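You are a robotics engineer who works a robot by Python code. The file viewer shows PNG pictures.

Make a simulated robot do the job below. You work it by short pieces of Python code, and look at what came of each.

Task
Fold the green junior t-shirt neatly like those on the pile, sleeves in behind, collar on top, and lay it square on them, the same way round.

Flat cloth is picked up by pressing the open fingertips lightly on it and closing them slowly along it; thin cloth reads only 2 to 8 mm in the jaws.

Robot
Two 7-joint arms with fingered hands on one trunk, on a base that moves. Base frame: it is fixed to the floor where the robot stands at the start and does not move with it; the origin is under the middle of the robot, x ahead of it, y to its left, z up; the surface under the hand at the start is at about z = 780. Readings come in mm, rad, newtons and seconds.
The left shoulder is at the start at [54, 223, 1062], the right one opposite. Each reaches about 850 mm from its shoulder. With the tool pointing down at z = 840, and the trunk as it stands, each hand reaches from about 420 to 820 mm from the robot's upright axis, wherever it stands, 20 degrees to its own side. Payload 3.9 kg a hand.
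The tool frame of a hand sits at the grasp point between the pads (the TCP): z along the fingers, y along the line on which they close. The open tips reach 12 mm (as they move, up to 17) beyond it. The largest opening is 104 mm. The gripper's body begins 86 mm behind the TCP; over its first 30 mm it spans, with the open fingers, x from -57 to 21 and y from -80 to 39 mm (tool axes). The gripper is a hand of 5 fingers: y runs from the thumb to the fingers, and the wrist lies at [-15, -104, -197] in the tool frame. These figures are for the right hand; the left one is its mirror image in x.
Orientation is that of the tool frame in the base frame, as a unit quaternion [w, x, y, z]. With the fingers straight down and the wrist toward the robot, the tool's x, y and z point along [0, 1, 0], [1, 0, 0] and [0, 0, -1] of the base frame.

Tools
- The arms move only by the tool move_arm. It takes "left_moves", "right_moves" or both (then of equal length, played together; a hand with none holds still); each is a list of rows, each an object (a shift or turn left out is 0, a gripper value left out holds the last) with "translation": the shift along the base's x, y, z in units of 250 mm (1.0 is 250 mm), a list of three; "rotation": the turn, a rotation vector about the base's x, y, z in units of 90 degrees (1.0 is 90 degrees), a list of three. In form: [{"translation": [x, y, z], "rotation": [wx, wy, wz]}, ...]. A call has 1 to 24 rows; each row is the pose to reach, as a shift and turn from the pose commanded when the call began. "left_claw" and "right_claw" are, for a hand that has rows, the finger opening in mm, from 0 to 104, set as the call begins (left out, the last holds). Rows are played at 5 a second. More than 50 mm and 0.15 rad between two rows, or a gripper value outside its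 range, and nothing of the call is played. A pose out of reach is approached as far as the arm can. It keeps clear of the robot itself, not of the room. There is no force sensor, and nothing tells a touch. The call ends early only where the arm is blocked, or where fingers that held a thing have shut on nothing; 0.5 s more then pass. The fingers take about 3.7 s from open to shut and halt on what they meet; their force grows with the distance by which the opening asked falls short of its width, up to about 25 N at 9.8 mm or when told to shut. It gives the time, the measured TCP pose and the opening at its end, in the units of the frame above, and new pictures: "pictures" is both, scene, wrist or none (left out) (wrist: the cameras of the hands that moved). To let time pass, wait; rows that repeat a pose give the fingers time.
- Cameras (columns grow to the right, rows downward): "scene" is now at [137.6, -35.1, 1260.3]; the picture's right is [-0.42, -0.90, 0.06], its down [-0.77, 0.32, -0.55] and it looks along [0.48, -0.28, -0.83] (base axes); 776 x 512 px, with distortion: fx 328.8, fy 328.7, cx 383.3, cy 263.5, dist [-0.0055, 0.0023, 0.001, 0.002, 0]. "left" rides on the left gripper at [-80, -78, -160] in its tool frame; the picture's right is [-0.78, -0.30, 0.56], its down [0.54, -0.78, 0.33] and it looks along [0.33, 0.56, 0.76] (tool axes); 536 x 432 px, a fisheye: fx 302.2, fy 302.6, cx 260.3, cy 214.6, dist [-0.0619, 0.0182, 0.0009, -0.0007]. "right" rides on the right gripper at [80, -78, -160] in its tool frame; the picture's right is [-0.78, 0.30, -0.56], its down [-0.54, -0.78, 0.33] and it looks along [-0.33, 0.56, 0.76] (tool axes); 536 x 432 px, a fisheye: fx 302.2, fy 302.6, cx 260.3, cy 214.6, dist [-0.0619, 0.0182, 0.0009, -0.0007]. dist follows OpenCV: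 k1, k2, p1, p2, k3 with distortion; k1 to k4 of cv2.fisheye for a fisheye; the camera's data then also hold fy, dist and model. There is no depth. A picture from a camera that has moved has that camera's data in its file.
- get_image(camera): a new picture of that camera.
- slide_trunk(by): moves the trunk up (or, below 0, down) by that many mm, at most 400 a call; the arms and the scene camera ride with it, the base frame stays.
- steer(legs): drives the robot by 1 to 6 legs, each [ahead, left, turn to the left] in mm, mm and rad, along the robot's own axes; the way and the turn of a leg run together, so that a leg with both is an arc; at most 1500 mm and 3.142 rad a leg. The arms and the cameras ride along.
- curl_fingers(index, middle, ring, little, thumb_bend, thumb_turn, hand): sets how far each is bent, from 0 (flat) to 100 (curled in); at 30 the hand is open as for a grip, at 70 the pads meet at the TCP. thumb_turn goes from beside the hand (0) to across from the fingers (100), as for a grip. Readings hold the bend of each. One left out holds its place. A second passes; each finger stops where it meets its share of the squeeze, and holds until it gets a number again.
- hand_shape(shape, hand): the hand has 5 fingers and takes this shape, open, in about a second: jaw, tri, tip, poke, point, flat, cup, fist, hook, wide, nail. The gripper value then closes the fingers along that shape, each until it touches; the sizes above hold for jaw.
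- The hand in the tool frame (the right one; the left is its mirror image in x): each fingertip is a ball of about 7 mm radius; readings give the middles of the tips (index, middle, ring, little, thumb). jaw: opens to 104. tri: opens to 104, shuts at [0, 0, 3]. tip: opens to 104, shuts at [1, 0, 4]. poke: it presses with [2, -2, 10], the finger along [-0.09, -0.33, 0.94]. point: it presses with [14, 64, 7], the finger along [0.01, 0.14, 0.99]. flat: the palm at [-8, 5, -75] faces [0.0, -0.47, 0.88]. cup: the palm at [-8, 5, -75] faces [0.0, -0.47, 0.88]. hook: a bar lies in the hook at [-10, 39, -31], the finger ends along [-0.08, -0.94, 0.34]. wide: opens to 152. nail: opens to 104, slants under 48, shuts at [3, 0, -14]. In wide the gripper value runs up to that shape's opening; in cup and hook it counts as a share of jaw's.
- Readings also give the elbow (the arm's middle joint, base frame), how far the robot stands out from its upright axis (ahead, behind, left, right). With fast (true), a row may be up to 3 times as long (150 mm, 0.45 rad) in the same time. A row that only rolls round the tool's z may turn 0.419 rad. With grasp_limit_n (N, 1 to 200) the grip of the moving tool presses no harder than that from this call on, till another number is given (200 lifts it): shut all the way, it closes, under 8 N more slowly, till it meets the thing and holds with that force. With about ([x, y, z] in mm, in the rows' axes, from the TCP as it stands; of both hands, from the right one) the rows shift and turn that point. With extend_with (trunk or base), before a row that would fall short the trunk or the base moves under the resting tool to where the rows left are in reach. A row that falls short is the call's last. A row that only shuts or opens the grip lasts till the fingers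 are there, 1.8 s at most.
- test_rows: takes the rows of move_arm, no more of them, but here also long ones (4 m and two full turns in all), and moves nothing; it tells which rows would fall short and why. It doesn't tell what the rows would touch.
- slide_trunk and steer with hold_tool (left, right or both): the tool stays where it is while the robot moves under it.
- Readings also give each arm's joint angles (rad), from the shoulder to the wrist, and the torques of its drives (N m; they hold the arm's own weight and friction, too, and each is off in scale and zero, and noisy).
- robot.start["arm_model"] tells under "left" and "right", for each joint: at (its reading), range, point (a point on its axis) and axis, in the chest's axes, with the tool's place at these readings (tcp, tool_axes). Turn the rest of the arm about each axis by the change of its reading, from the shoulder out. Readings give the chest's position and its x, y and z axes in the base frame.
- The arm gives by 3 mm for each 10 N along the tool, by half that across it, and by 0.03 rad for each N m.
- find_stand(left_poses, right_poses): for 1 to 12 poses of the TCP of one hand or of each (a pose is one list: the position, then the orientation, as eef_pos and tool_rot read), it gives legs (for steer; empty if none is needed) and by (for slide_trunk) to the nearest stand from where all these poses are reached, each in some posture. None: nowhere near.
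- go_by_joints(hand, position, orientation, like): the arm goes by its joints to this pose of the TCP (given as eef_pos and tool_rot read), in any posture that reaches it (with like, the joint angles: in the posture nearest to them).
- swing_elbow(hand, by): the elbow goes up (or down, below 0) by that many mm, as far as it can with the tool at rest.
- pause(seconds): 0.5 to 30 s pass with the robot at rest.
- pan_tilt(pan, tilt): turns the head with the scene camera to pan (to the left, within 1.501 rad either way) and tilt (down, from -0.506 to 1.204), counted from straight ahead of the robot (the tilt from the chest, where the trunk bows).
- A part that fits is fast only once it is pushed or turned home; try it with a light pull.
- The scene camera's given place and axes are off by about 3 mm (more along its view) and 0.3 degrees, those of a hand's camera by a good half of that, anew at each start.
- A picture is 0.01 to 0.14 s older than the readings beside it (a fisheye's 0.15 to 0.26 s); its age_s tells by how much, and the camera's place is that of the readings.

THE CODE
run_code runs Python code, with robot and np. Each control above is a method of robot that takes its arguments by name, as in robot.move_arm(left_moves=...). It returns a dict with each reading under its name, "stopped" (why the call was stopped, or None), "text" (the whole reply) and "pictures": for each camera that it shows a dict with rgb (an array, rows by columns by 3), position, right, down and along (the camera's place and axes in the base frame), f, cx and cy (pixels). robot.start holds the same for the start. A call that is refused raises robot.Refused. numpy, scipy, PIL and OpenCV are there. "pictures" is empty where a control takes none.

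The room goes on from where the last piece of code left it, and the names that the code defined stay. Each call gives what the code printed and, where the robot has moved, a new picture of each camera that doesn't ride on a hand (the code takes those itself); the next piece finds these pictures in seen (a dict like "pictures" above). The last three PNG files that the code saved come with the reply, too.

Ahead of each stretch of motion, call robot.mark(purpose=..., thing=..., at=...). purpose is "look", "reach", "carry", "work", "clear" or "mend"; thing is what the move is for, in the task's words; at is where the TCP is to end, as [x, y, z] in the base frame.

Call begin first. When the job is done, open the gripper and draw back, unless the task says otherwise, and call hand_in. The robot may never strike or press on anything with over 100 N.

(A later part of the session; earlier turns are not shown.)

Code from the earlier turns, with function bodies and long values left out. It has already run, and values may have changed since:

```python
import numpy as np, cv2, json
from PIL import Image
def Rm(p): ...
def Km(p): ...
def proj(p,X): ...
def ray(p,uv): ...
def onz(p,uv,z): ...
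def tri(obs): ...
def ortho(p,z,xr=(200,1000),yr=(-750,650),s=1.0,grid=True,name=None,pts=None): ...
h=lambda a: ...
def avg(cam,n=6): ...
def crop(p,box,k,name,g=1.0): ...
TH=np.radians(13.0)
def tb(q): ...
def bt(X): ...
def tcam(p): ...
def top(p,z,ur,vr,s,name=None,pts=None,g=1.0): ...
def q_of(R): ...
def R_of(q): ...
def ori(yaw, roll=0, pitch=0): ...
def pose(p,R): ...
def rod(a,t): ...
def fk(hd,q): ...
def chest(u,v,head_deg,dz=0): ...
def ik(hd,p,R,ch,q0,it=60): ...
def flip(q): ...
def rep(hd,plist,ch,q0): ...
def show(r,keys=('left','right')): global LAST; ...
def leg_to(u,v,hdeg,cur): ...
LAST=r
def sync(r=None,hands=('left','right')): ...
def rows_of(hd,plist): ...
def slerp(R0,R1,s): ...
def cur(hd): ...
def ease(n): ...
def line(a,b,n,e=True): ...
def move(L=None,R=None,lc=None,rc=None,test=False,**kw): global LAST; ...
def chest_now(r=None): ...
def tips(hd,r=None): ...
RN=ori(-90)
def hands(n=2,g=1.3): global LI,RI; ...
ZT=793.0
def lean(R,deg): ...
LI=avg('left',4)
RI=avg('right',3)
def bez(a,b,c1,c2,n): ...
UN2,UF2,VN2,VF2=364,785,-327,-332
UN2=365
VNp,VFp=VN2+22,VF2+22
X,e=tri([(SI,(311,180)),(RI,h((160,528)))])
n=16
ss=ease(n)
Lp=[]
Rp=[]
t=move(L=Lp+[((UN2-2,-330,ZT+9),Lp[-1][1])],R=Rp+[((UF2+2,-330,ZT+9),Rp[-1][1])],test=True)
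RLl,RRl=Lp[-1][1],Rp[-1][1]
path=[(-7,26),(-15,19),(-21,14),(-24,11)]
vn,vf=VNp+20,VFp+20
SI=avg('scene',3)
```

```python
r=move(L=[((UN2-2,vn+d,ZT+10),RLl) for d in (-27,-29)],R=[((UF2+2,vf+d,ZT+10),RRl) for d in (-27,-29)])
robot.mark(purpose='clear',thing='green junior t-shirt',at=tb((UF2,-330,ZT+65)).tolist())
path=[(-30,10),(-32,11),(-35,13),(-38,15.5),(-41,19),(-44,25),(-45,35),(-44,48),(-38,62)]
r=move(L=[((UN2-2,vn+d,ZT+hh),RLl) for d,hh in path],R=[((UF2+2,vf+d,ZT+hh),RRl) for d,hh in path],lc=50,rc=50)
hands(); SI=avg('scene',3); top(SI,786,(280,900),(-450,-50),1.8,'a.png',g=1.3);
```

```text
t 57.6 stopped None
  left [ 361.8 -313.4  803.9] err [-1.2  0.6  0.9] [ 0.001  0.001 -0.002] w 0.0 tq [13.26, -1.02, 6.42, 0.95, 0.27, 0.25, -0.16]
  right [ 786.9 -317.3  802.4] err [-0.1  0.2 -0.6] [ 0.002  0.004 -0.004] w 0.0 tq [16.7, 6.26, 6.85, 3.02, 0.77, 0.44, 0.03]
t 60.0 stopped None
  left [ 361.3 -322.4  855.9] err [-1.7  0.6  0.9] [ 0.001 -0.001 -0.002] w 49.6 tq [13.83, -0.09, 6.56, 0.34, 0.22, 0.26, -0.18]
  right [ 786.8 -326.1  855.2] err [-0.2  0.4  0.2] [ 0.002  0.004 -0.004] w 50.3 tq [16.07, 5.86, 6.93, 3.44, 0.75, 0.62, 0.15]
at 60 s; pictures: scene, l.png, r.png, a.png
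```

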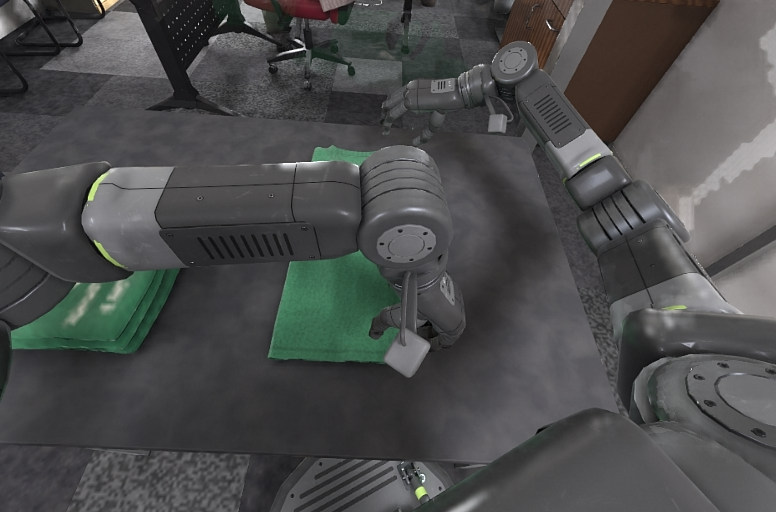

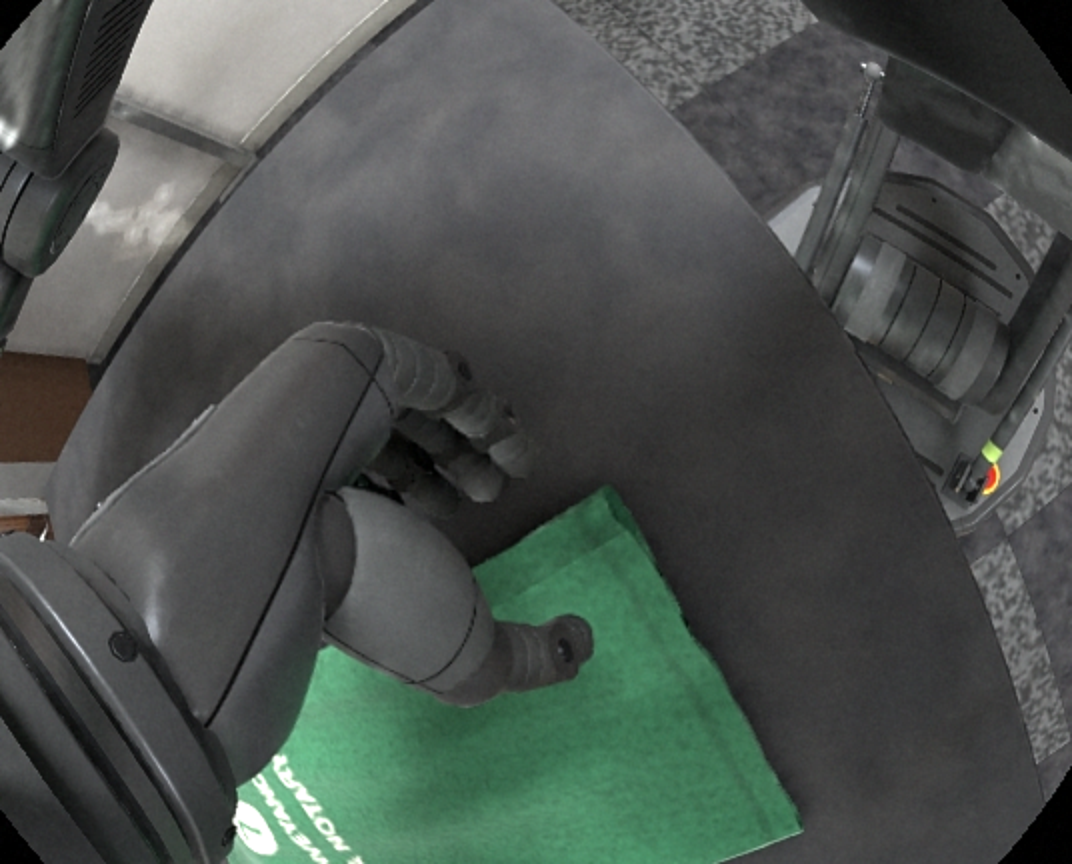

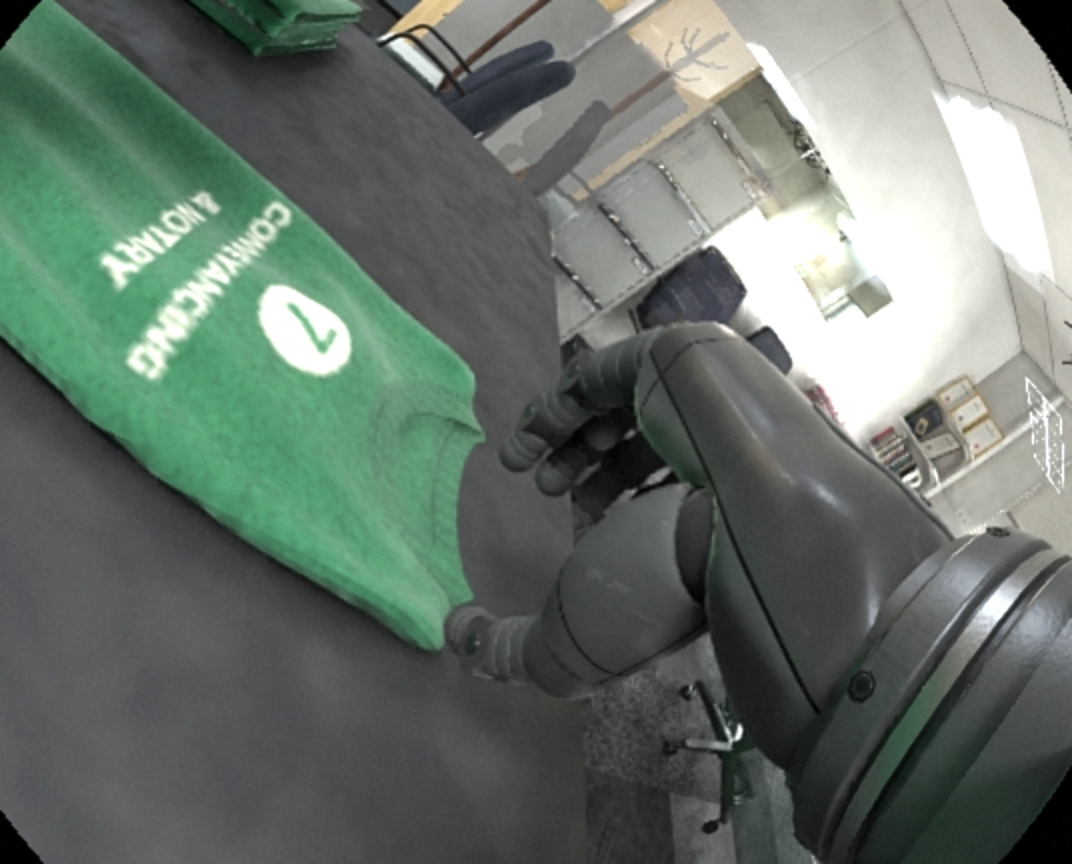

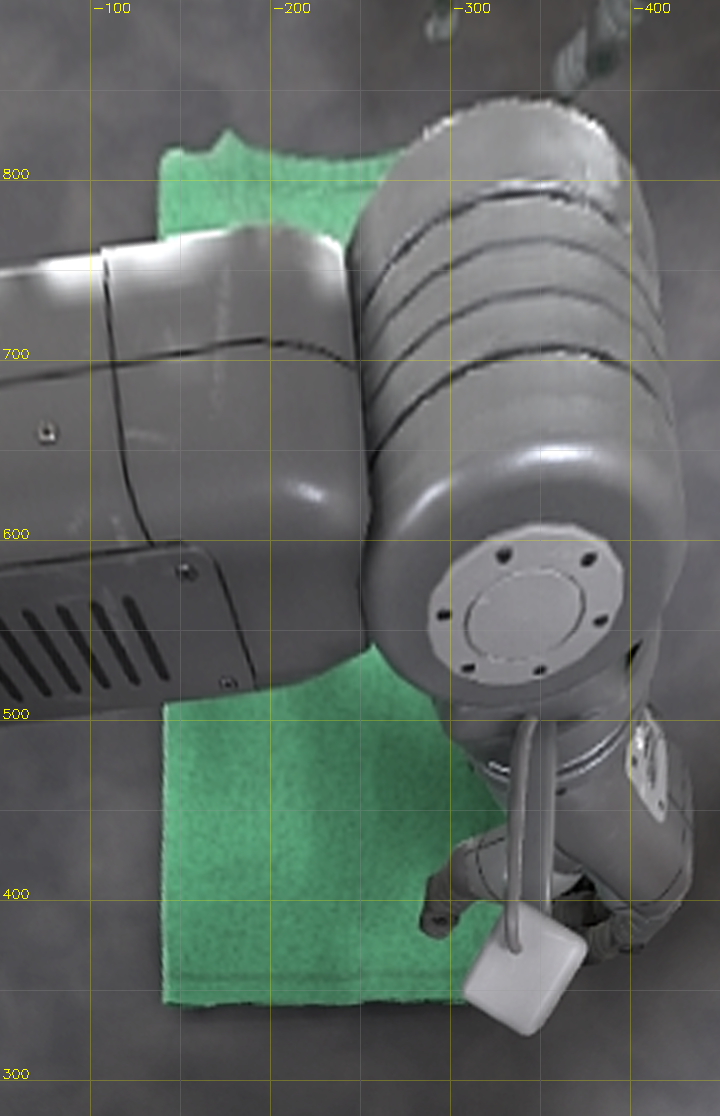

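```python
PSI,RHO=12,8
def pair(c,yaw,half=77,pitch=0,psi=PSI,rho=RHO):
    a=np.radians(yaw); f=np.array([np.cos(a),np.sin(a),0]); l=np.array([-np.sin(a),np.cos(a),0]); c=np.array(c,float)
    P_=rod(tb(l),-np.radians(pitch))
    return (c+half*l,P_@ori(yaw-psi,rho)),(c-half*l,P_@ori(yaw+psi,-rho))
a,b=pair((582,-238,800),0)
print('cams',bt(tb(a[0])+a[1]@[-80,-78,-160]),bt(tb(b[0])+b[1]@[80,-78,-160]), bt(pair((0,0,0),90,pitch=20,psi=0,rho=0)[0][1][:,2]))
keys=[pair((582,-238,798),0),pair((600,-238,1050),0,pitch=10),pair((530,0,1095),45,pitch=15),pair((437,295,1090),90,pitch=20),pair((437,180,965),90,pitch=20),pair((437,58,850),90,pitch=20)]
qL=np.array([2.2,0,-1.5,1.3,1.4,-1.5,0.8]);qR=np.array([2.2,0.8,-1.6,1.9,1.5,-1.7,1.0])
def evalst(st,dz,keys):
    ch=chest(*st,dz=dz);out=[]
    for i,(hd,q0) in enumerate((('left',qL),('right',qR))):
        q=q0;o=[]
        for k in keys:
            q_,e,mg,el=ik(hd,tb(k[i][0]),k[i][1],ch,q,it=40)
            if e<2: q=q_
            o.append((mg.min() if e<2 else -e/300,int(mg.argmin())+1))
        out.append(o)
    return out
res=[]
for u in (20,60):
  for v in (-200,-140,-80):
    for hd_ in (15,25,35):
      for dz in (0,120):
        o=evalst((u,v,hd_),dz,keys); res.append((min(m for x in o for m,j in x),(u,v,hd_,dz),o))
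res.sort(key=lambda x:-x[0])
for m,st,o in res[:12]: print(round(m,2),st,[' '.join(f'j{j}:{m:.2f}' for m,j in x) for x in o])
```

```text
cams [ 484.6037081  -244.05424852  947.30904292] [ 484.6037081  -231.94575148  947.30904292] [ 1.42793194e-17  3.42020143e-01 -9.39692621e-01]
0.09 (60, -140, 25, 120) ['j2:0.11 j2:0.15 j6:0.35 j6:0.10 j6:0.21 j7:0.09', 'j4:0.35 j4:0.11 j4:0.34 j2:0.39 j2:0.76 j4:0.73']
0.08 (60, -200, 35, 0) ['j2:0.09 j2:0.10 j6:0.39 j6:0.14 j6:0.20 j2:0.18', 'j4:0.08 j6:0.12 j4:0.49 j2:0.37 j2:0.82 j4:0.56']
0.07 (60, -200, 25, 120) ['j2:0.28 j2:0.32 j6:0.35 j6:0.07 j6:0.14 j6:0.11', 'j4:0.37 j4:0.13 j4:0.46 j2:0.14 j2:0.58 j4:0.88']
0.06 (20, -80, 15, 120) ['j2:0.06 j2:0.13 j6:0.31 j6:0.09 j7:0.23 j7:0.08', 'j4:0.61 j4:0.38 j4:0.54 j2:0.29 j2:0.66 j4:0.92']
0.06 (20, -140, 25, 0) ['j2:0.06 j2:0.06 j6:0.33 j6:0.07 j6:0.18 j2:0.14', 'j4:0.31 j6:0.35 j4:0.64 j2:0.27 j2:0.72 j4:0.72']
0.04 (60, -140, 25, 0) ['j2:0.13 j2:0.14 j6:0.31 j6:0.04 j6:0.20 j2:0.13', 'j4:0.17 j4:0.26 j4:0.52 j2:0.32 j2:0.74 j4:0.58']
0.02 (20, -140, 15, 120) ['j2:0.25 j2:0.31 j6:0.31 j6:0.02 j6:0.17 j7:0.09', 'j4:0.60 j4:0.37 j4:0.63 j2:0.02 j2:0.49 j2:0.78']
0.02 (20, -200, 25, 120) ['j2:0.19 j2:0.25 j6:0.37 j6:0.10 j6:0.15 j6:0.10', 'j4:0.50 j4:0.27 j4:0.59 j2:0.02 j2:0.55 j2:0.86']
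0.02 (20, -80, 15, 0) ['j2:0.11 j2:0.10 j6:0.26 j6:0.02 j6:0.19 j2:0.11', 'j4:0.45 j6:0.49 j4:0.71 j2:0.21 j2:0.65 j4:0.77']
0.02 (60, -80, 15, 0) ['j2:0.16 j2:0.17 j6:0.24 j6:0.02 j6:0.21 j2:0.08', 'j4:0.30 j4:0.38 j4:0.57 j2:0.27 j2:0.68 j4:0.62']
-0.02 (60, -200, 35, 120) ['j2:0.07 j2:0.12 j6:0.41 j6:0.17 j6:0.18 j6:0.07', 'j4:0.27 j4:-0.02 j4:0.31 j2:0.45 j2:0.82 j4:0.71']
-0.03 (20, -140, 25, 120) ['j2:-0.03 j2:0.09 j6:0.36 j6:0.13 j6:0.19 j6:0.08', 'j4:0.48 j4:0.25 j4:0.47 j2:0.35 j2:0.73 j4:0.87']
at 60 s; pictures: none, as the robot has not moved
```

```python
def pair(c,yaw,half=77,pitch=0,psi=PSI,rho=RHO):
    a=np.radians(yaw); f=np.array([np.cos(a),np.sin(a),0]); l=np.array([-np.sin(a),np.cos(a),0]); c=np.array(c,float)
    P_=rod(tb(l),-np.radians(pitch))
    return (c+half*l,P_@ori(yaw-psi,-rho)),(c-half*l,P_@ori(yaw+psi,rho))
a,b=pair((582,-238,800),0)
print('cams',bt(tb(a[0])+a[1]@[-80,-78,-160]),bt(tb(b[0])+b[1]@[80,-78,-160]))
keys=[pair((582,-238,798),0),pair((590,-238,1050),0,pitch=10),pair((530,0,1095),45,pitch=15),pair((437,295,1090),90,pitch=20),pair((437,180,965),90,pitch=20),pair((437,58,850),90,pitch=20)]
res=[]
for u in (20,62):
  for v in (-240,-190,-140,-80):
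    for hd_ in (15,25,35):
      for dz in (0,120):
        o=evalst((u,v,hd_),dz,keys); res.append((min(m for x in o for m,j in x),(u,v,hd_,dz),o))
res.sort(key=lambda x:-x[0])
for m,st,o in res[:14]: print(round(m,2),st,[' '.join(f'j{j}:{m:.2f}' for m,j in x) for x in o])
o=evalst((65,-308,27.8),0,keys);print([' '.join(f'j{j}:{m:.2f}' for m,j in x) for x in o])
```

```text
cams [ 493.86313682 -200.49206139  969.57673908] [ 493.86313682 -275.50793861  969.57673908]
0.08 (62, -190, 35, 0) ['j2:0.18 j2:0.21 j6:0.49 j6:0.19 j6:0.21 j7:0.08', 'j4:0.12 j4:0.18 j4:0.55 j2:0.26 j2:0.76 j4:0.74']
0.03 (62, -140, 35, 0) ['j2:0.05 j2:0.09 j6:0.47 j6:0.17 j6:0.24 j7:0.03', 'j4:0.15 j4:0.21 j4:0.49 j2:0.49 j2:0.90 j4:0.62']
-0.02 (62, -190, 35, 120) ['j2:0.15 j2:0.22 j4:0.47 j6:0.19 j6:0.10 j6:0.02', 'j4:0.31 j4:-0.02 j4:0.38 j2:0.38 j2:0.77 j4:0.88']
-0.02 (20, -140, 25, 120) ['j2:0.13 j2:0.23 j6:0.42 j6:0.13 j6:0.12 j6:-0.02', 'j4:0.55 j4:0.27 j4:0.60 j2:0.16 j2:0.61 j2:0.87']
-0.03 (62, -140, 35, 120) ['j2:0.02 j2:0.10 j6:0.46 j6:0.19 j6:0.14 j6:-0.03', 'j4:0.34 j4:0.05 j4:0.31 j2:0.55 j2:0.90 j4:0.77']
-0.03 (20, -80, 25, 0) ['j2:-0.03 j2:0.04 j6:0.41 j6:0.12 j6:0.25 j7:0.02', 'j4:0.43 j4:0.47 j6:0.70 j2:0.35 j2:0.78 j4:0.84']
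-0.04 (62, -240, 35, 120) ['j2:0.26 j2:0.34 j4:0.47 j6:0.23 j6:0.09 j6:-0.01', 'j4:0.30 j4:-0.03 j4:0.47 j2:-0.04 j2:0.63 j2:0.92']
-0.05 (20, -190, 35, 120) ['j2:-0.05 j2:0.14 j6:0.52 j6:0.23 j6:0.13 j6:0.02', 'j4:0.44 j4:0.16 j4:0.52 j2:0.28 j2:0.72 j2:0.98']
-0.06 (20, -140, 25, 0) ['j2:0.18 j2:0.20 j6:0.43 j6:0.10 j6:0.21 j7:0.03', 'j4:0.38 j4:0.41 j6:0.75 j2:-0.06 j2:0.62 j6:0.91']
-0.07 (20, -190, 35, 0) ['j2:0.07 j2:0.10 j6:0.52 j6:0.22 j6:0.23 j6:0.18', 'j4:0.26 j4:0.30 j6:0.67 j2:-0.07 j2:0.74 j4:0.89']
-0.11 (62, -80, 25, 0) ['j2:0.10 j2:0.12 j6:0.39 j6:0.08 j7:0.23 j2:-0.11', 'j4:0.29 j4:0.34 j4:0.56 j2:0.41 j2:0.82 j4:0.67']
-0.12 (62, -240, 35, 0) ['j2:0.30 j2:0.31 j6:0.52 j6:0.22 j6:0.19 j6:0.16', 'j4:0.11 j4:0.17 j4:0.64 j2:-0.12 j2:0.62 j4:0.87']
-0.13 (62, -140, 25, 0) ['j2:0.27 j2:0.28 j6:0.40 j6:0.06 j4:0.20 j7:-0.13', 'j4:0.23 j4:0.28 j4:0.61 j2:0.16 j2:0.65 j4:0.79']
-0.13 (62, -80, 15, 0) ['j2:0.31 j2:0.32 j6:0.32 j6:0.02 j7:0.12 j2:-0.13', 'j4:0.38 j4:0.41 j4:0.69 j2:0.12 j2:0.57 j4:0.84']
['j2:0.61 j2:0.62 j6:0.50 j6:0.21 j6:0.11 j6:0.07', 'j4:0.24 j4:0.29 j6:0.81 j2:-0.56 j2:0.09 j2:0.60']
at 60 s; pictures: none, as the robot has not moved
```

```python
def pair2(c,yaw,half=77,pl=0,pr=0,psl=12,psr=12,rl=8,rr=8):
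    return pair(c,yaw,half,pl,psl,rl)[0],pair(c,yaw,half,pr,psr,rr)[1]
def camgap(k): return np.linalg.norm(tb(k[0][0])+k[0][1]@[-80,-78,-160]-tb(k[1][0])-k[1][1]@[80,-78,-160])
for kw in (dict(pl=20,pr=20),dict(pl=20,pr=20,psl=20,rl=3),dict(pl=10,pr=20,psl=20,rl=3),dict(pl=28,pr=28,psl=20,rl=3),dict(pl=20,pr=20,psl=25,rl=0)):
  keys=[pair2((582,-238,798),0),pair2((580,-220,1050),5,pl=10,pr=10),pair2((437,290,1090),90,**kw),pair2((437,180,965),90,**kw),pair2((437,55,850),90,**kw)]
  print(kw,round(camgap(keys[-1])))
  for st in ((62,-200,35),(45,-180,33),(62,-200,31),(35,-160,30)):
    o=evalst(st,0,keys);print('  ',st,[' '.join(f'j{j}:{m:.2f}' for m,j in x) for x in o])
```

```text
{'pl': 20, 'pr': 20} 75
   (62, -200, 35) ['j2:0.20 j2:0.29 j6:0.19 j6:0.21 j7:0.09', 'j4:0.11 j4:0.18 j2:0.22 j2:0.72 j4:0.75']
   (45, -180, 33) ['j2:0.16 j2:0.25 j6:0.17 j6:0.21 j7:0.09', 'j4:0.19 j4:0.25 j2:0.21 j2:0.71 j4:0.80']
   (62, -200, 31) ['j2:0.29 j2:0.37 j6:0.14 j6:0.18 j7:0.03', 'j4:0.15 j4:0.21 j4:-0.04 j2:0.64 j4:0.82']
   (35, -160, 30) ['j2:0.15 j2:0.24 j6:0.15 j6:0.21 j7:0.06', 'j4:0.27 j4:0.31 j2:0.17 j2:0.69 j4:0.84']
{'pl': 20, 'pr': 20, 'psl': 20, 'rl': 3} 75
   (62, -200, 35) ['j2:0.20 j2:0.29 j6:0.21 j6:0.23 j6:0.22', 'j4:0.11 j4:0.18 j2:0.22 j2:0.72 j4:0.75']
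   (45, -180, 33) ['j2:0.16 j2:0.25 j6:0.19 j6:0.23 j6:0.22', 'j4:0.19 j4:0.25 j2:0.21 j2:0.71 j4:0.80']
   (62, -200, 31) ['j2:0.29 j2:0.37 j6:0.16 j6:0.20 j7:0.22', 'j4:0.15 j4:0.21 j4:-0.04 j2:0.64 j4:0.82']
   (35, -160, 30) ['j2:0.15 j2:0.24 j6:0.16 j6:0.23 j2:0.21', 'j4:0.27 j4:0.31 j2:0.17 j2:0.69 j4:0.84']
{'pl': 10, 'pr': 20, 'psl': 20, 'rl': 3} 77
   (62, -200, 35) ['j2:0.20 j2:0.29 j6:0.24 j6:0.28 j6:0.28', 'j4:0.11 j4:0.18 j2:0.22 j2:0.72 j4:0.75']
   (45, -180, 33) ['j2:0.16 j2:0.25 j6:0.23 j6:0.28 j6:0.29', 'j4:0.19 j4:0.25 j2:0.21 j2:0.71 j4:0.80']
   (62, -200, 31) ['j2:0.29 j2:0.37 j6:0.20 j6:0.25 j6:0.28', 'j4:0.15 j4:0.21 j4:-0.04 j2:0.64 j4:0.82']
   (35, -160, 30) ['j2:0.15 j2:0.24 j6:0.20 j6:0.27 j7:0.28', 'j4:0.27 j4:0.31 j2:0.17 j2:0.69 j4:0.84']
{'pl': 28, 'pr': 28, 'psl': 20, 'rl': 3} 75
   (62, -200, 35) ['j2:0.20 j2:0.29 j6:0.17 j6:0.19 j6:0.15', 'j4:0.11 j4:0.18 j2:0.35 j2:0.76 j4:0.72']
   (45, -180, 33) ['j2:0.16 j2:0.25 j6:0.16 j6:0.19 j2:0.12', 'j4:0.19 j4:0.25 j2:0.35 j2:0.75 j4:0.77']
   (62, -200, 31) ['j2:0.29 j2:0.37 j6:0.12 j6:0.17 j6:0.17', 'j4:0.15 j4:0.21 j2:0.21 j2:0.67 j4:0.79']
   (35, -160, 30) ['j2:0.15 j2:0.24 j6:0.13 j6:0.19 j2:0.10', 'j4:0.27 j4:0.31 j2:0.32 j2:0.73 j4:0.82']
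{'pl': 20, 'pr': 20, 'psl': 25, 'rl': 0} 77
   (62, -200, 35) ['j2:0.20 j2:0.29 j6:0.21 j6:0.24 j6:0.23', 'j4:0.11 j4:0.18 j2:0.22 j2:0.72 j4:0.75']
   (45, -180, 33) ['j2:0.16 j2:0.25 j6:0.20 j6:0.24 j6:0.23', 'j4:0.19 j4:0.25 j2:0.21 j2:0.71 j4:0.80']
   (62, -200, 31) ['j2:0.29 j2:0.37 j6:0.17 j6:0.21 j6:0.24', 'j4:0.15 j4:0.21 j4:-0.04 j2:0.64 j4:0.82']
   (35, -160, 30) ['j2:0.15 j2:0.24 j6:0.17 j6:0.23 j2:0.21', 'j4:0.27 j4:0.31 j2:0.17 j2:0.69 j4:0.84']
at 60 s; pictures: none, as the robot has not moved
```

```python
leg=leg_to(48,-180,33,LAST['robot x, y, heading']); print(leg)
robot.mark(purpose='reach',thing='green junior t-shirt, middle of the strip',at=tb((582,-315,800)).tolist())
r=robot.steer(legs=[leg]); show(r); sync()
x,y,hh=r['robot x, y, heading']; print(bt((x,y,0)),np.degrees(hh-TH))
a,b=pair2((575,-238,850),0,half=84)
Lp=line(cur('left'),a,14); Rp=line(cur('right'),b,14)
t=move(L=Lp,R=Rp,test=True)
```

```text
[50.49349417414266, 119.26810743158464, 0.09085145591739163]
t 61.9 stopped None
left tcp(uvz) [ 343.6 -165.2  855.8] w 49.6 q [1.724, -0.145, -1.522, 1.801, 1.609, -1.358, -0.105] tq [13.9, 0.09, 6.53, 0.11, 0.14, 0.31, -0.07]
right tcp(uvz) [ 767.4 -130.   855.1] w 50.0 q [1.098, 0.874, -0.6, 1.117, 1.873, -1.166, -1.22] tq [15.67, 6.33, 7.02, 3.04, 0.84, 0.47, 0.08]
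[  48.62018515 -180.15451034    0.        ] 32.32096159484812
every row is in reach
left fingertips at the last pose, as now bent (base frame): [[627.0, -26.0, 847.0], [627.0, -9.0, 845.0], [627.0, 8.0, 846.0], [629.0, 23.0, 856.0], [562.0, -21.0, 847.0]]
right fingertips at the last pose, as now bent (base frame): [[659.0, -165.0, 847.0], [666.0, -180.0, 845.0], [674.0, -194.0, 846.0], [681.0, -209.0, 856.0], [602.0, -198.0, 847.0]]
at 62 s; pictures: scene
```

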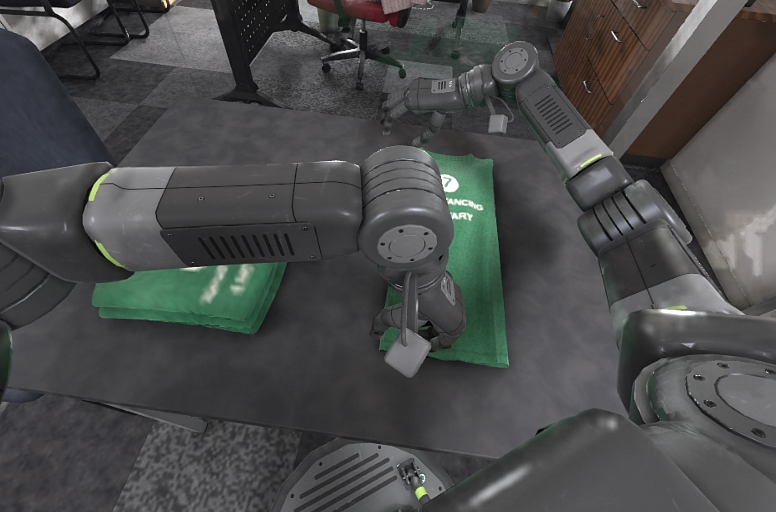

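```python
def keypts(hd,pr):
    sx=-1 if hd=='left' else 1
    return tb(pr[0])+np.array([[80*sx,-78,-160],[-15*sx,-104,-197],[-15*sx,30,-60],[0,35,0],[-10*sx,-40,-110]])@pr[1].T
def mingap(Lp,Rp): return [int(np.linalg.norm(keypts('left',a)[:,None]-keypts('right',b)[None],axis=2).min()) for a,b in zip(Lp,Rp)]
a,b=pair2((578,-238,838),0,half=80)
Lp=bez(cur('left'),a,(420,-150,875),(560,-150,875),15); Rp=bez(cur('right'),b,(730,-230,875),(600,-325,875),15)
print(mingap(Lp,Rp))
t=move(L=Lp,R=Rp,test=True)
if 'every row' in t['text'] and min(mingap(Lp,Rp))>72:
    r=move(L=Lp,R=Rp,lc=60,rc=60); show(r); hands()
    SI=avg('scene',3); top(SI,788,(280,900),(-450,350),1.5,'a.png',g=1.3);
```

```text
[300, 275, 247, 217, 189, 168, 159, 163, 150, 124, 105, 89, 83, 82, 81]
every row is in reach
left fingertips at the last pose, as now bent (base frame): [[631.0, -30.0, 835.0], [630.0, -13.0, 833.0], [631.0, 5.0, 834.0], [633.0, 20.0, 844.0], [566.0, -25.0, 835.0]]
right fingertips at the last pose, as now bent (base frame): [[661.0, -160.0, 835.0], [668.0, -175.0, 833.0], [676.0, -190.0, 834.0], [683.0, -204.0, 844.0], [604.0, -193.0, 835.0]]
t 65.4 stopped None
  left [ 578.  -157.8  837.9] err [ 0.   0.2 -0.1] [0.006 0.002 0.001] w 60.3 tq [17.05, 0.11, 6.39, 1.23, -0.38, 0.55, -0.06]
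  right [ 577.7 -317.5  838.2] err [-0.3  0.5  0.2] [-0.005  0.002  0.003] w 58.5 tq [4.19, 10.29, 6.54, -0.26, -0.57, 0.39, 0.12]
t 65.4 stopped None
left tcp(uvz) [ 578.  -157.8  837.9] w 60.3 q [1.651, -0.208, -1.587, 1.274, 1.129, -0.995, 0.867] tq [17.05, 0.11, 6.39, 1.23, -0.38, 0.55, -0.06]
right tcp(uvz) [ 577.7 -317.5  838.2] w 58.5 q [0.712, 1.897, -0.857, 2.363, 0.944, -0.784, 1.342] tq [4.19, 10.29, 6.54, -0.26, -0.57, 0.39, 0.12]
at 65 s; pictures: scene, l.png, r.png, a.png
```

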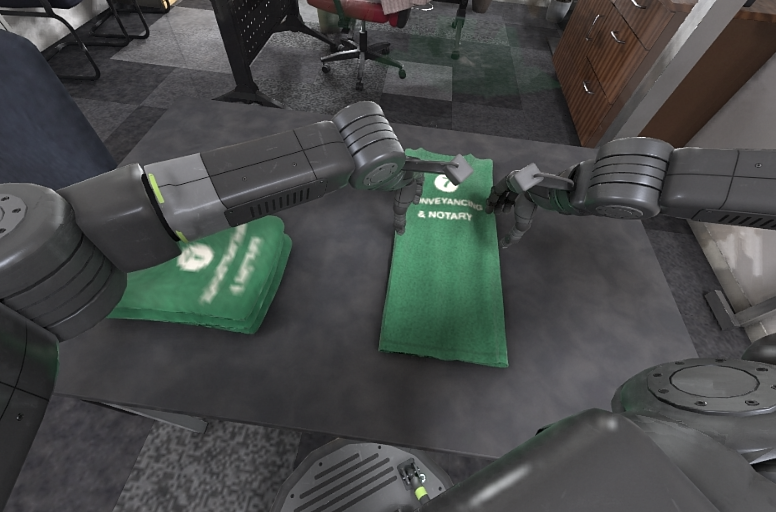

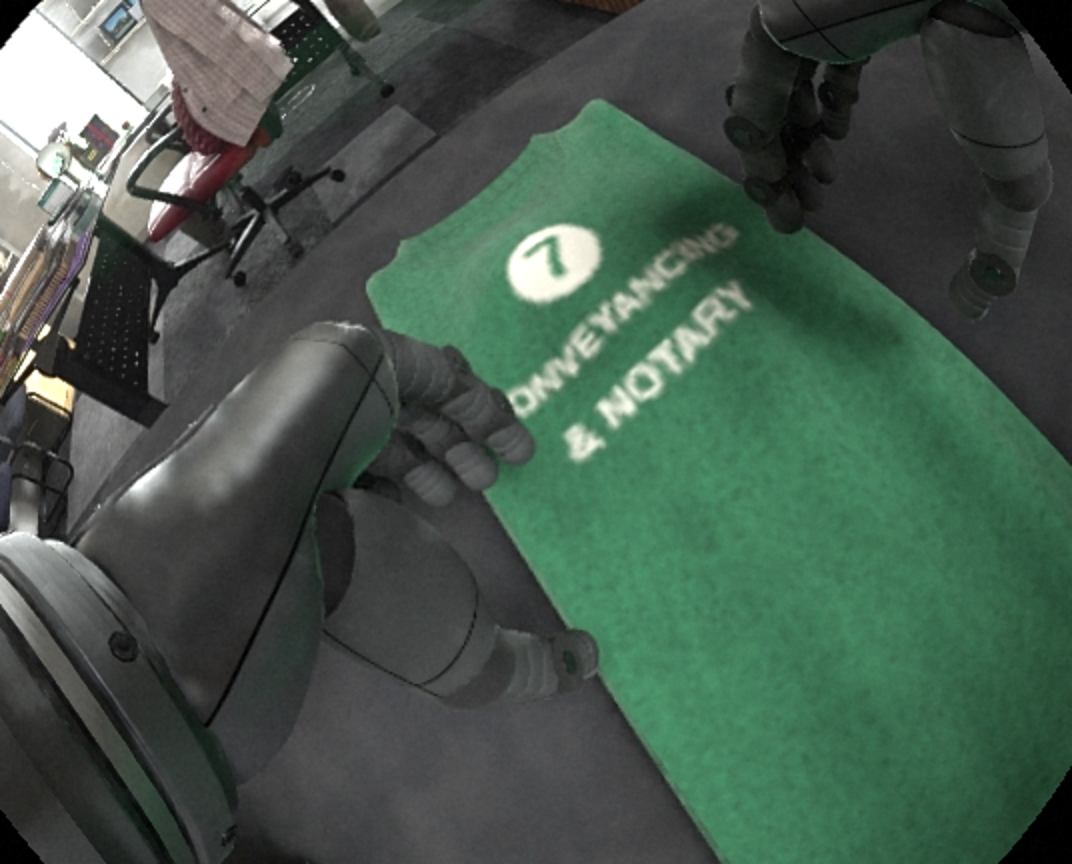

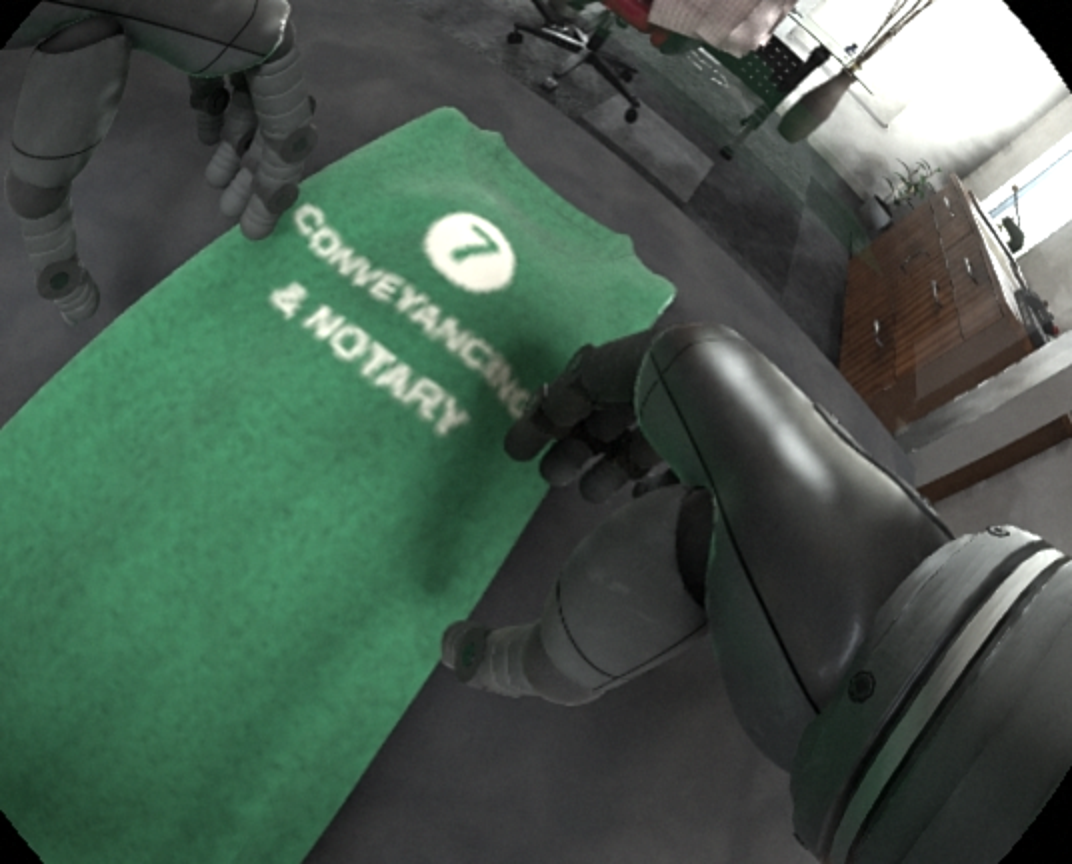

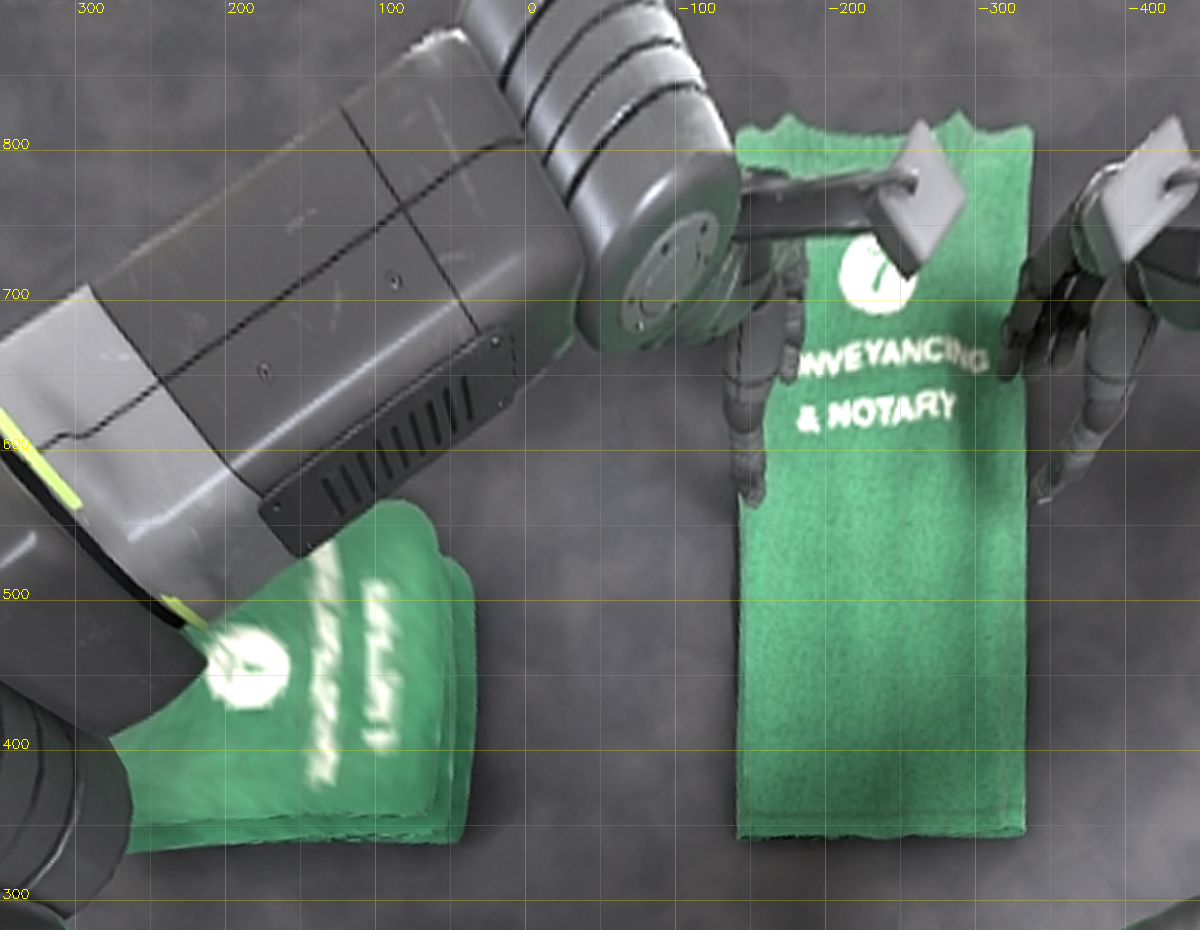

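```python
for n,obs in dict(logo=[(LI,h((553,263))),(RI,h((469,252)))],amp=[(LI,h((583,440))),(RI,h((288,300)))],Y=[(LI,h((738,299))),(RI,h((450,418)))],neckL=[(LI,h((403,241))),(RI,h((498,133)))],neckR=[(LI,h((533,136))),(RI,h((629,235)))]).items():
    X,e=tri(obs);print(n,bt(X).round(1),e)
A=top(LI,792,(440,860),(-380,-100),2,None,pts=np.r_[tips('left'),tips('right')],g=1.4);B=top(RI,792,(440,860),(-380,-100),2,None,pts=np.r_[tips('left'),tips('right')],g=1.4)
Image.fromarray(np.hstack([A,B])).save('b.png')
kw=dict(pl=15,pr=22,psl=20,rl=3)
keys=[pair2((582,-237,796),0,half=74),pair2((610,-237,796),0,half=74),pair2((605,-237,930),0,half=74,pl=5,pr=5),pair2((590,-220,1055),5,half=74,pl=10,pr=10),pair2((540,-20,1095),45,half=74,pl=13,pr=16,psl=16,rl=6),pair2((470,170,1095),75,half=74,**kw),pair2((437,295,1090),90,half=74,**kw),pair2((437,180,965),90,half=74,**kw),pair2((437,55,850),90,half=74,**kw),pair2((437,30,890),90,half=74,**kw)]
print([round(camgap(k)) for k in keys])
t=move(L=[k[0] for k in keys],R=[k[1] for k in keys],test=True)
```

```text
logo [ 710.8 -231.3  798. ] [0.2, 0.2]
amp [ 627.  -187.5  786.7] [0.2, 0.2]
Y [ 626.8 -278.2  796.3] [1.4, 1.4]
neckL [ 835.6 -175.9  785.5] [0.7, 0.7]
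neckR [ 836.6 -289.9  785.7] [0.2, 0.2]
[69, 69, 69, 69, 70, 69, 69, 69, 69, 69]
every row is in reach
left fingertips at the last pose, as now bent (base frame): [[358.0, 147.0, 895.0], [341.0, 149.0, 896.0], [324.0, 151.0, 900.0], [309.0, 152.0, 914.0], [342.0, 75.0, 878.0]]
right fingertips at the last pose, as now bent (base frame): [[470.0, 174.0, 900.0], [485.0, 182.0, 899.0], [500.0, 188.0, 902.0], [516.0, 193.0, 913.0], [505.0, 114.0, 874.0]]
at 65 s; pictures: scene, b.png
```

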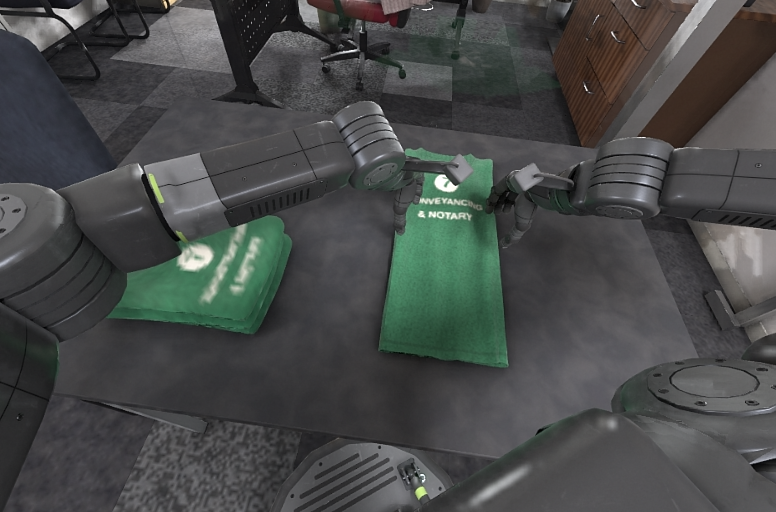

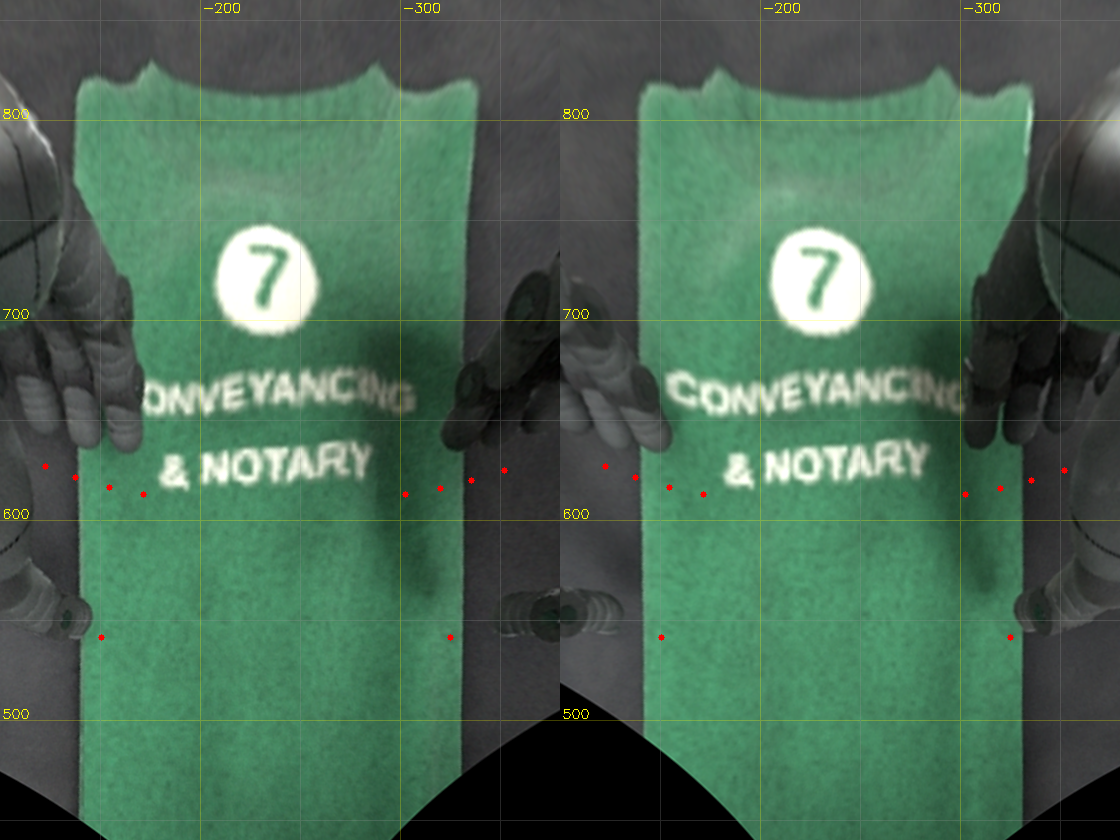

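```python
G=dict(half=73,psl=9,psr=9,rl=9.5,rr=9.5)
a,b=pair2((585,-236,792),0,**G); print(camgap((a,b)))
Lp=bez(cur('left'),a,a[0]+[-2,2,36],a[0]+[0,0,25],7); Rp=bez(cur('right'),b,b[0]+[-2,-2,36],b[0]+[0,0,25],7)
r=move(L=Lp,R=Rp)
print(tips('left').round(1),tips('right').round(1)); hands()
```

```text
66.70592098920093
t 67.2 stopped None
  left [ 584.7 -163.1  796.3] err [-0.3 -0.1  4.3] [ 0.002 -0.008 -0.003] w 60.3 tq [13.67, -1.51, 3.22, 0.98, 0.12, -0.27, -0.15]
  right [ 585.  -308.7  795.5] err [0.  0.3 3.5] [-0.003 -0.007 -0.   ] w 58.5 tq [3.05, 9.25, 4.29, 0.76, -0.04, 0.19, 0.1]
[[ 619.9 -175.4  793.9]
 [ 621.3 -159.1  791.7]
 [ 627.1 -141.2  792.1]
 [ 631.6 -125.6  802.7]
 [ 546.6 -158.7  793.2]] [[ 621.1 -295.6  793.3]
 [ 623.1 -312.9  791. ]
 [ 626.  -329.3  791.2]
 [ 630.1 -346.2  800.2]
 [ 547.6 -313.3  791.3]]
at 68 s; pictures: scene, l.png, r.png
```

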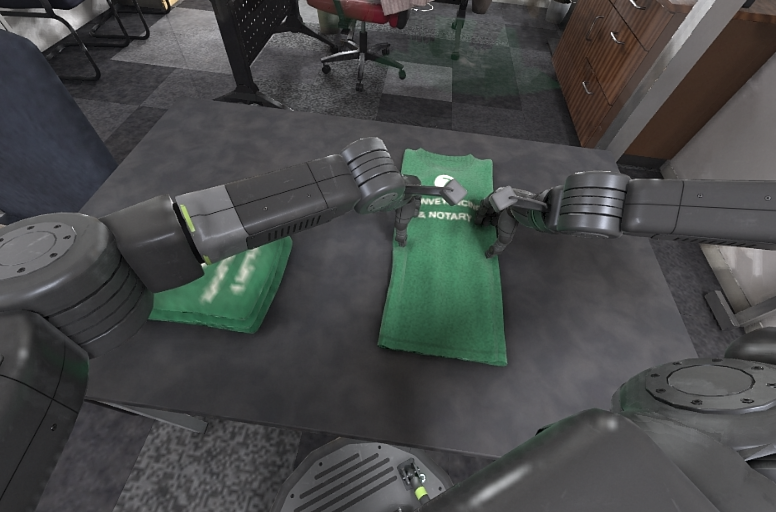

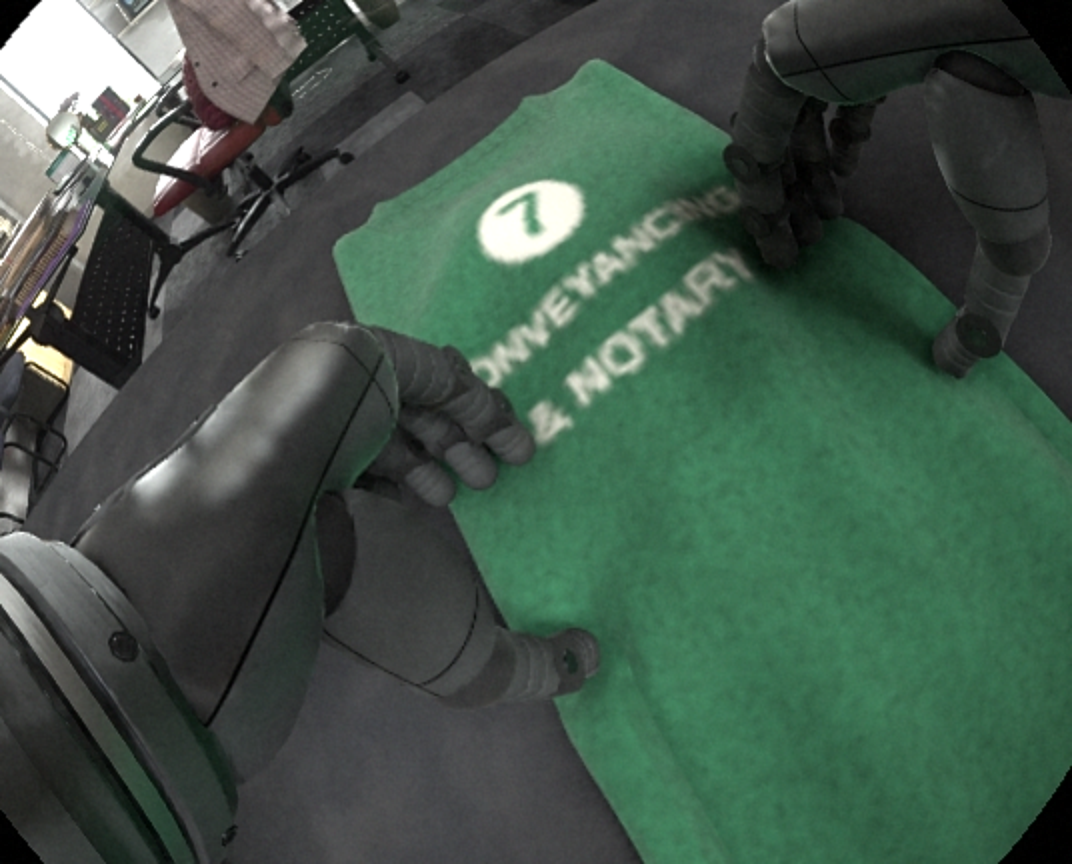

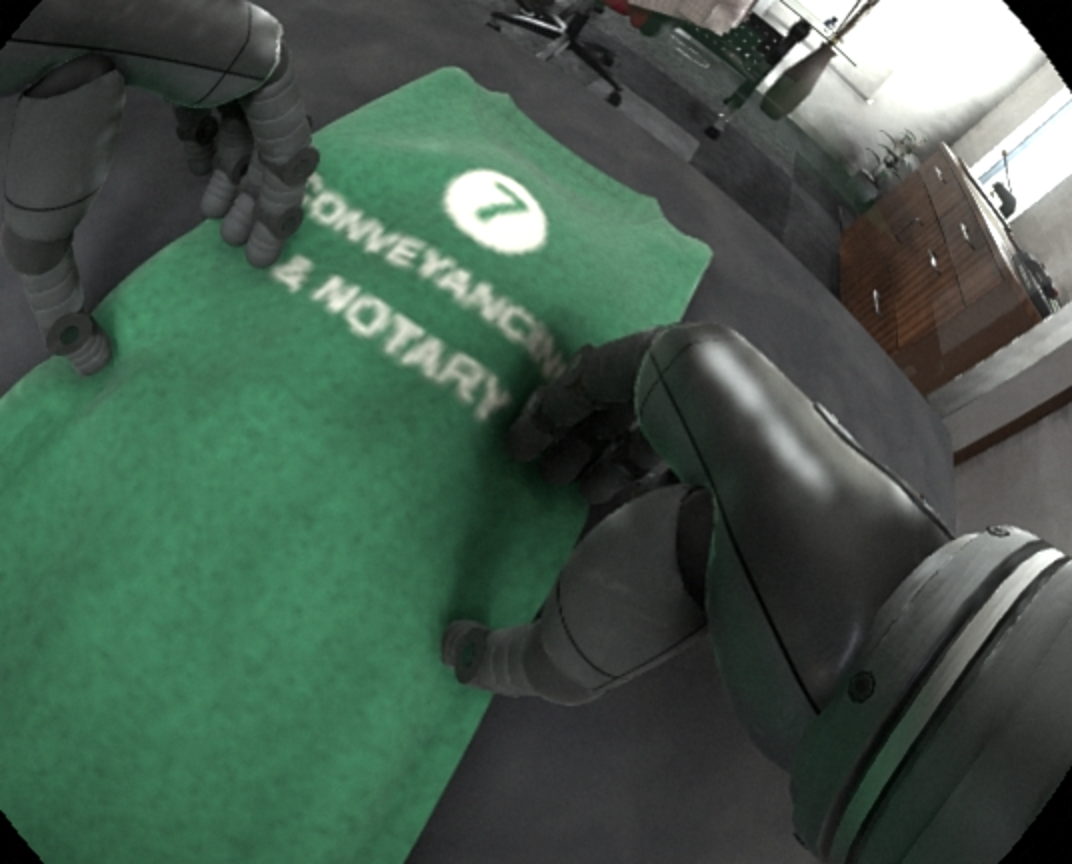

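```python
robot.mark(purpose='work',thing='green junior t-shirt: pinch the cross fold',at=tb((611,-309,793)).tolist())
ks=[pair2((585+d,-236,792),0,**G) for d in np.linspace(0,26,12)[1:]]
r=move(L=[k[0] for k in ks],R=[k[1] for k in ks],lc=0,rc=0)
print(r['left_fingertips'],r['right_fingertips']); hands()
```

```text
t 70.5 stopped None
  left [ 611.1 -164.1  797. ] err [ 0.1 -1.1  5. ] [ 0.    -0.006 -0.003] w 1.5 tq [13.05, -0.35, 2.24, 0.3, 0.03, -0.73, -0.33]
  right [ 611.1 -308.4  796.2] err [0.1 0.6 4.2] [-0.003 -0.005  0.001] w 0.0 tq [3.0, 9.08, 3.93, -0.07, 0.09, -0.57, -0.11]
[[-7.0, 3.1, 3.8], [11.3, 5.9, 3.6], [28.3, 0.1, 0.8], [43.1, 1.5, -11.9], [-1.6, -17.2, 3.7]] [[6.3, 5.0, 5.2], [-11.2, 5.2, 4.1], [-27.9, 0.8, 0.1], [-42.6, 2.2, -11.9], [0.9, -15.8, 4.3]]
at 71 s; pictures: scene, l.png, r.png
```

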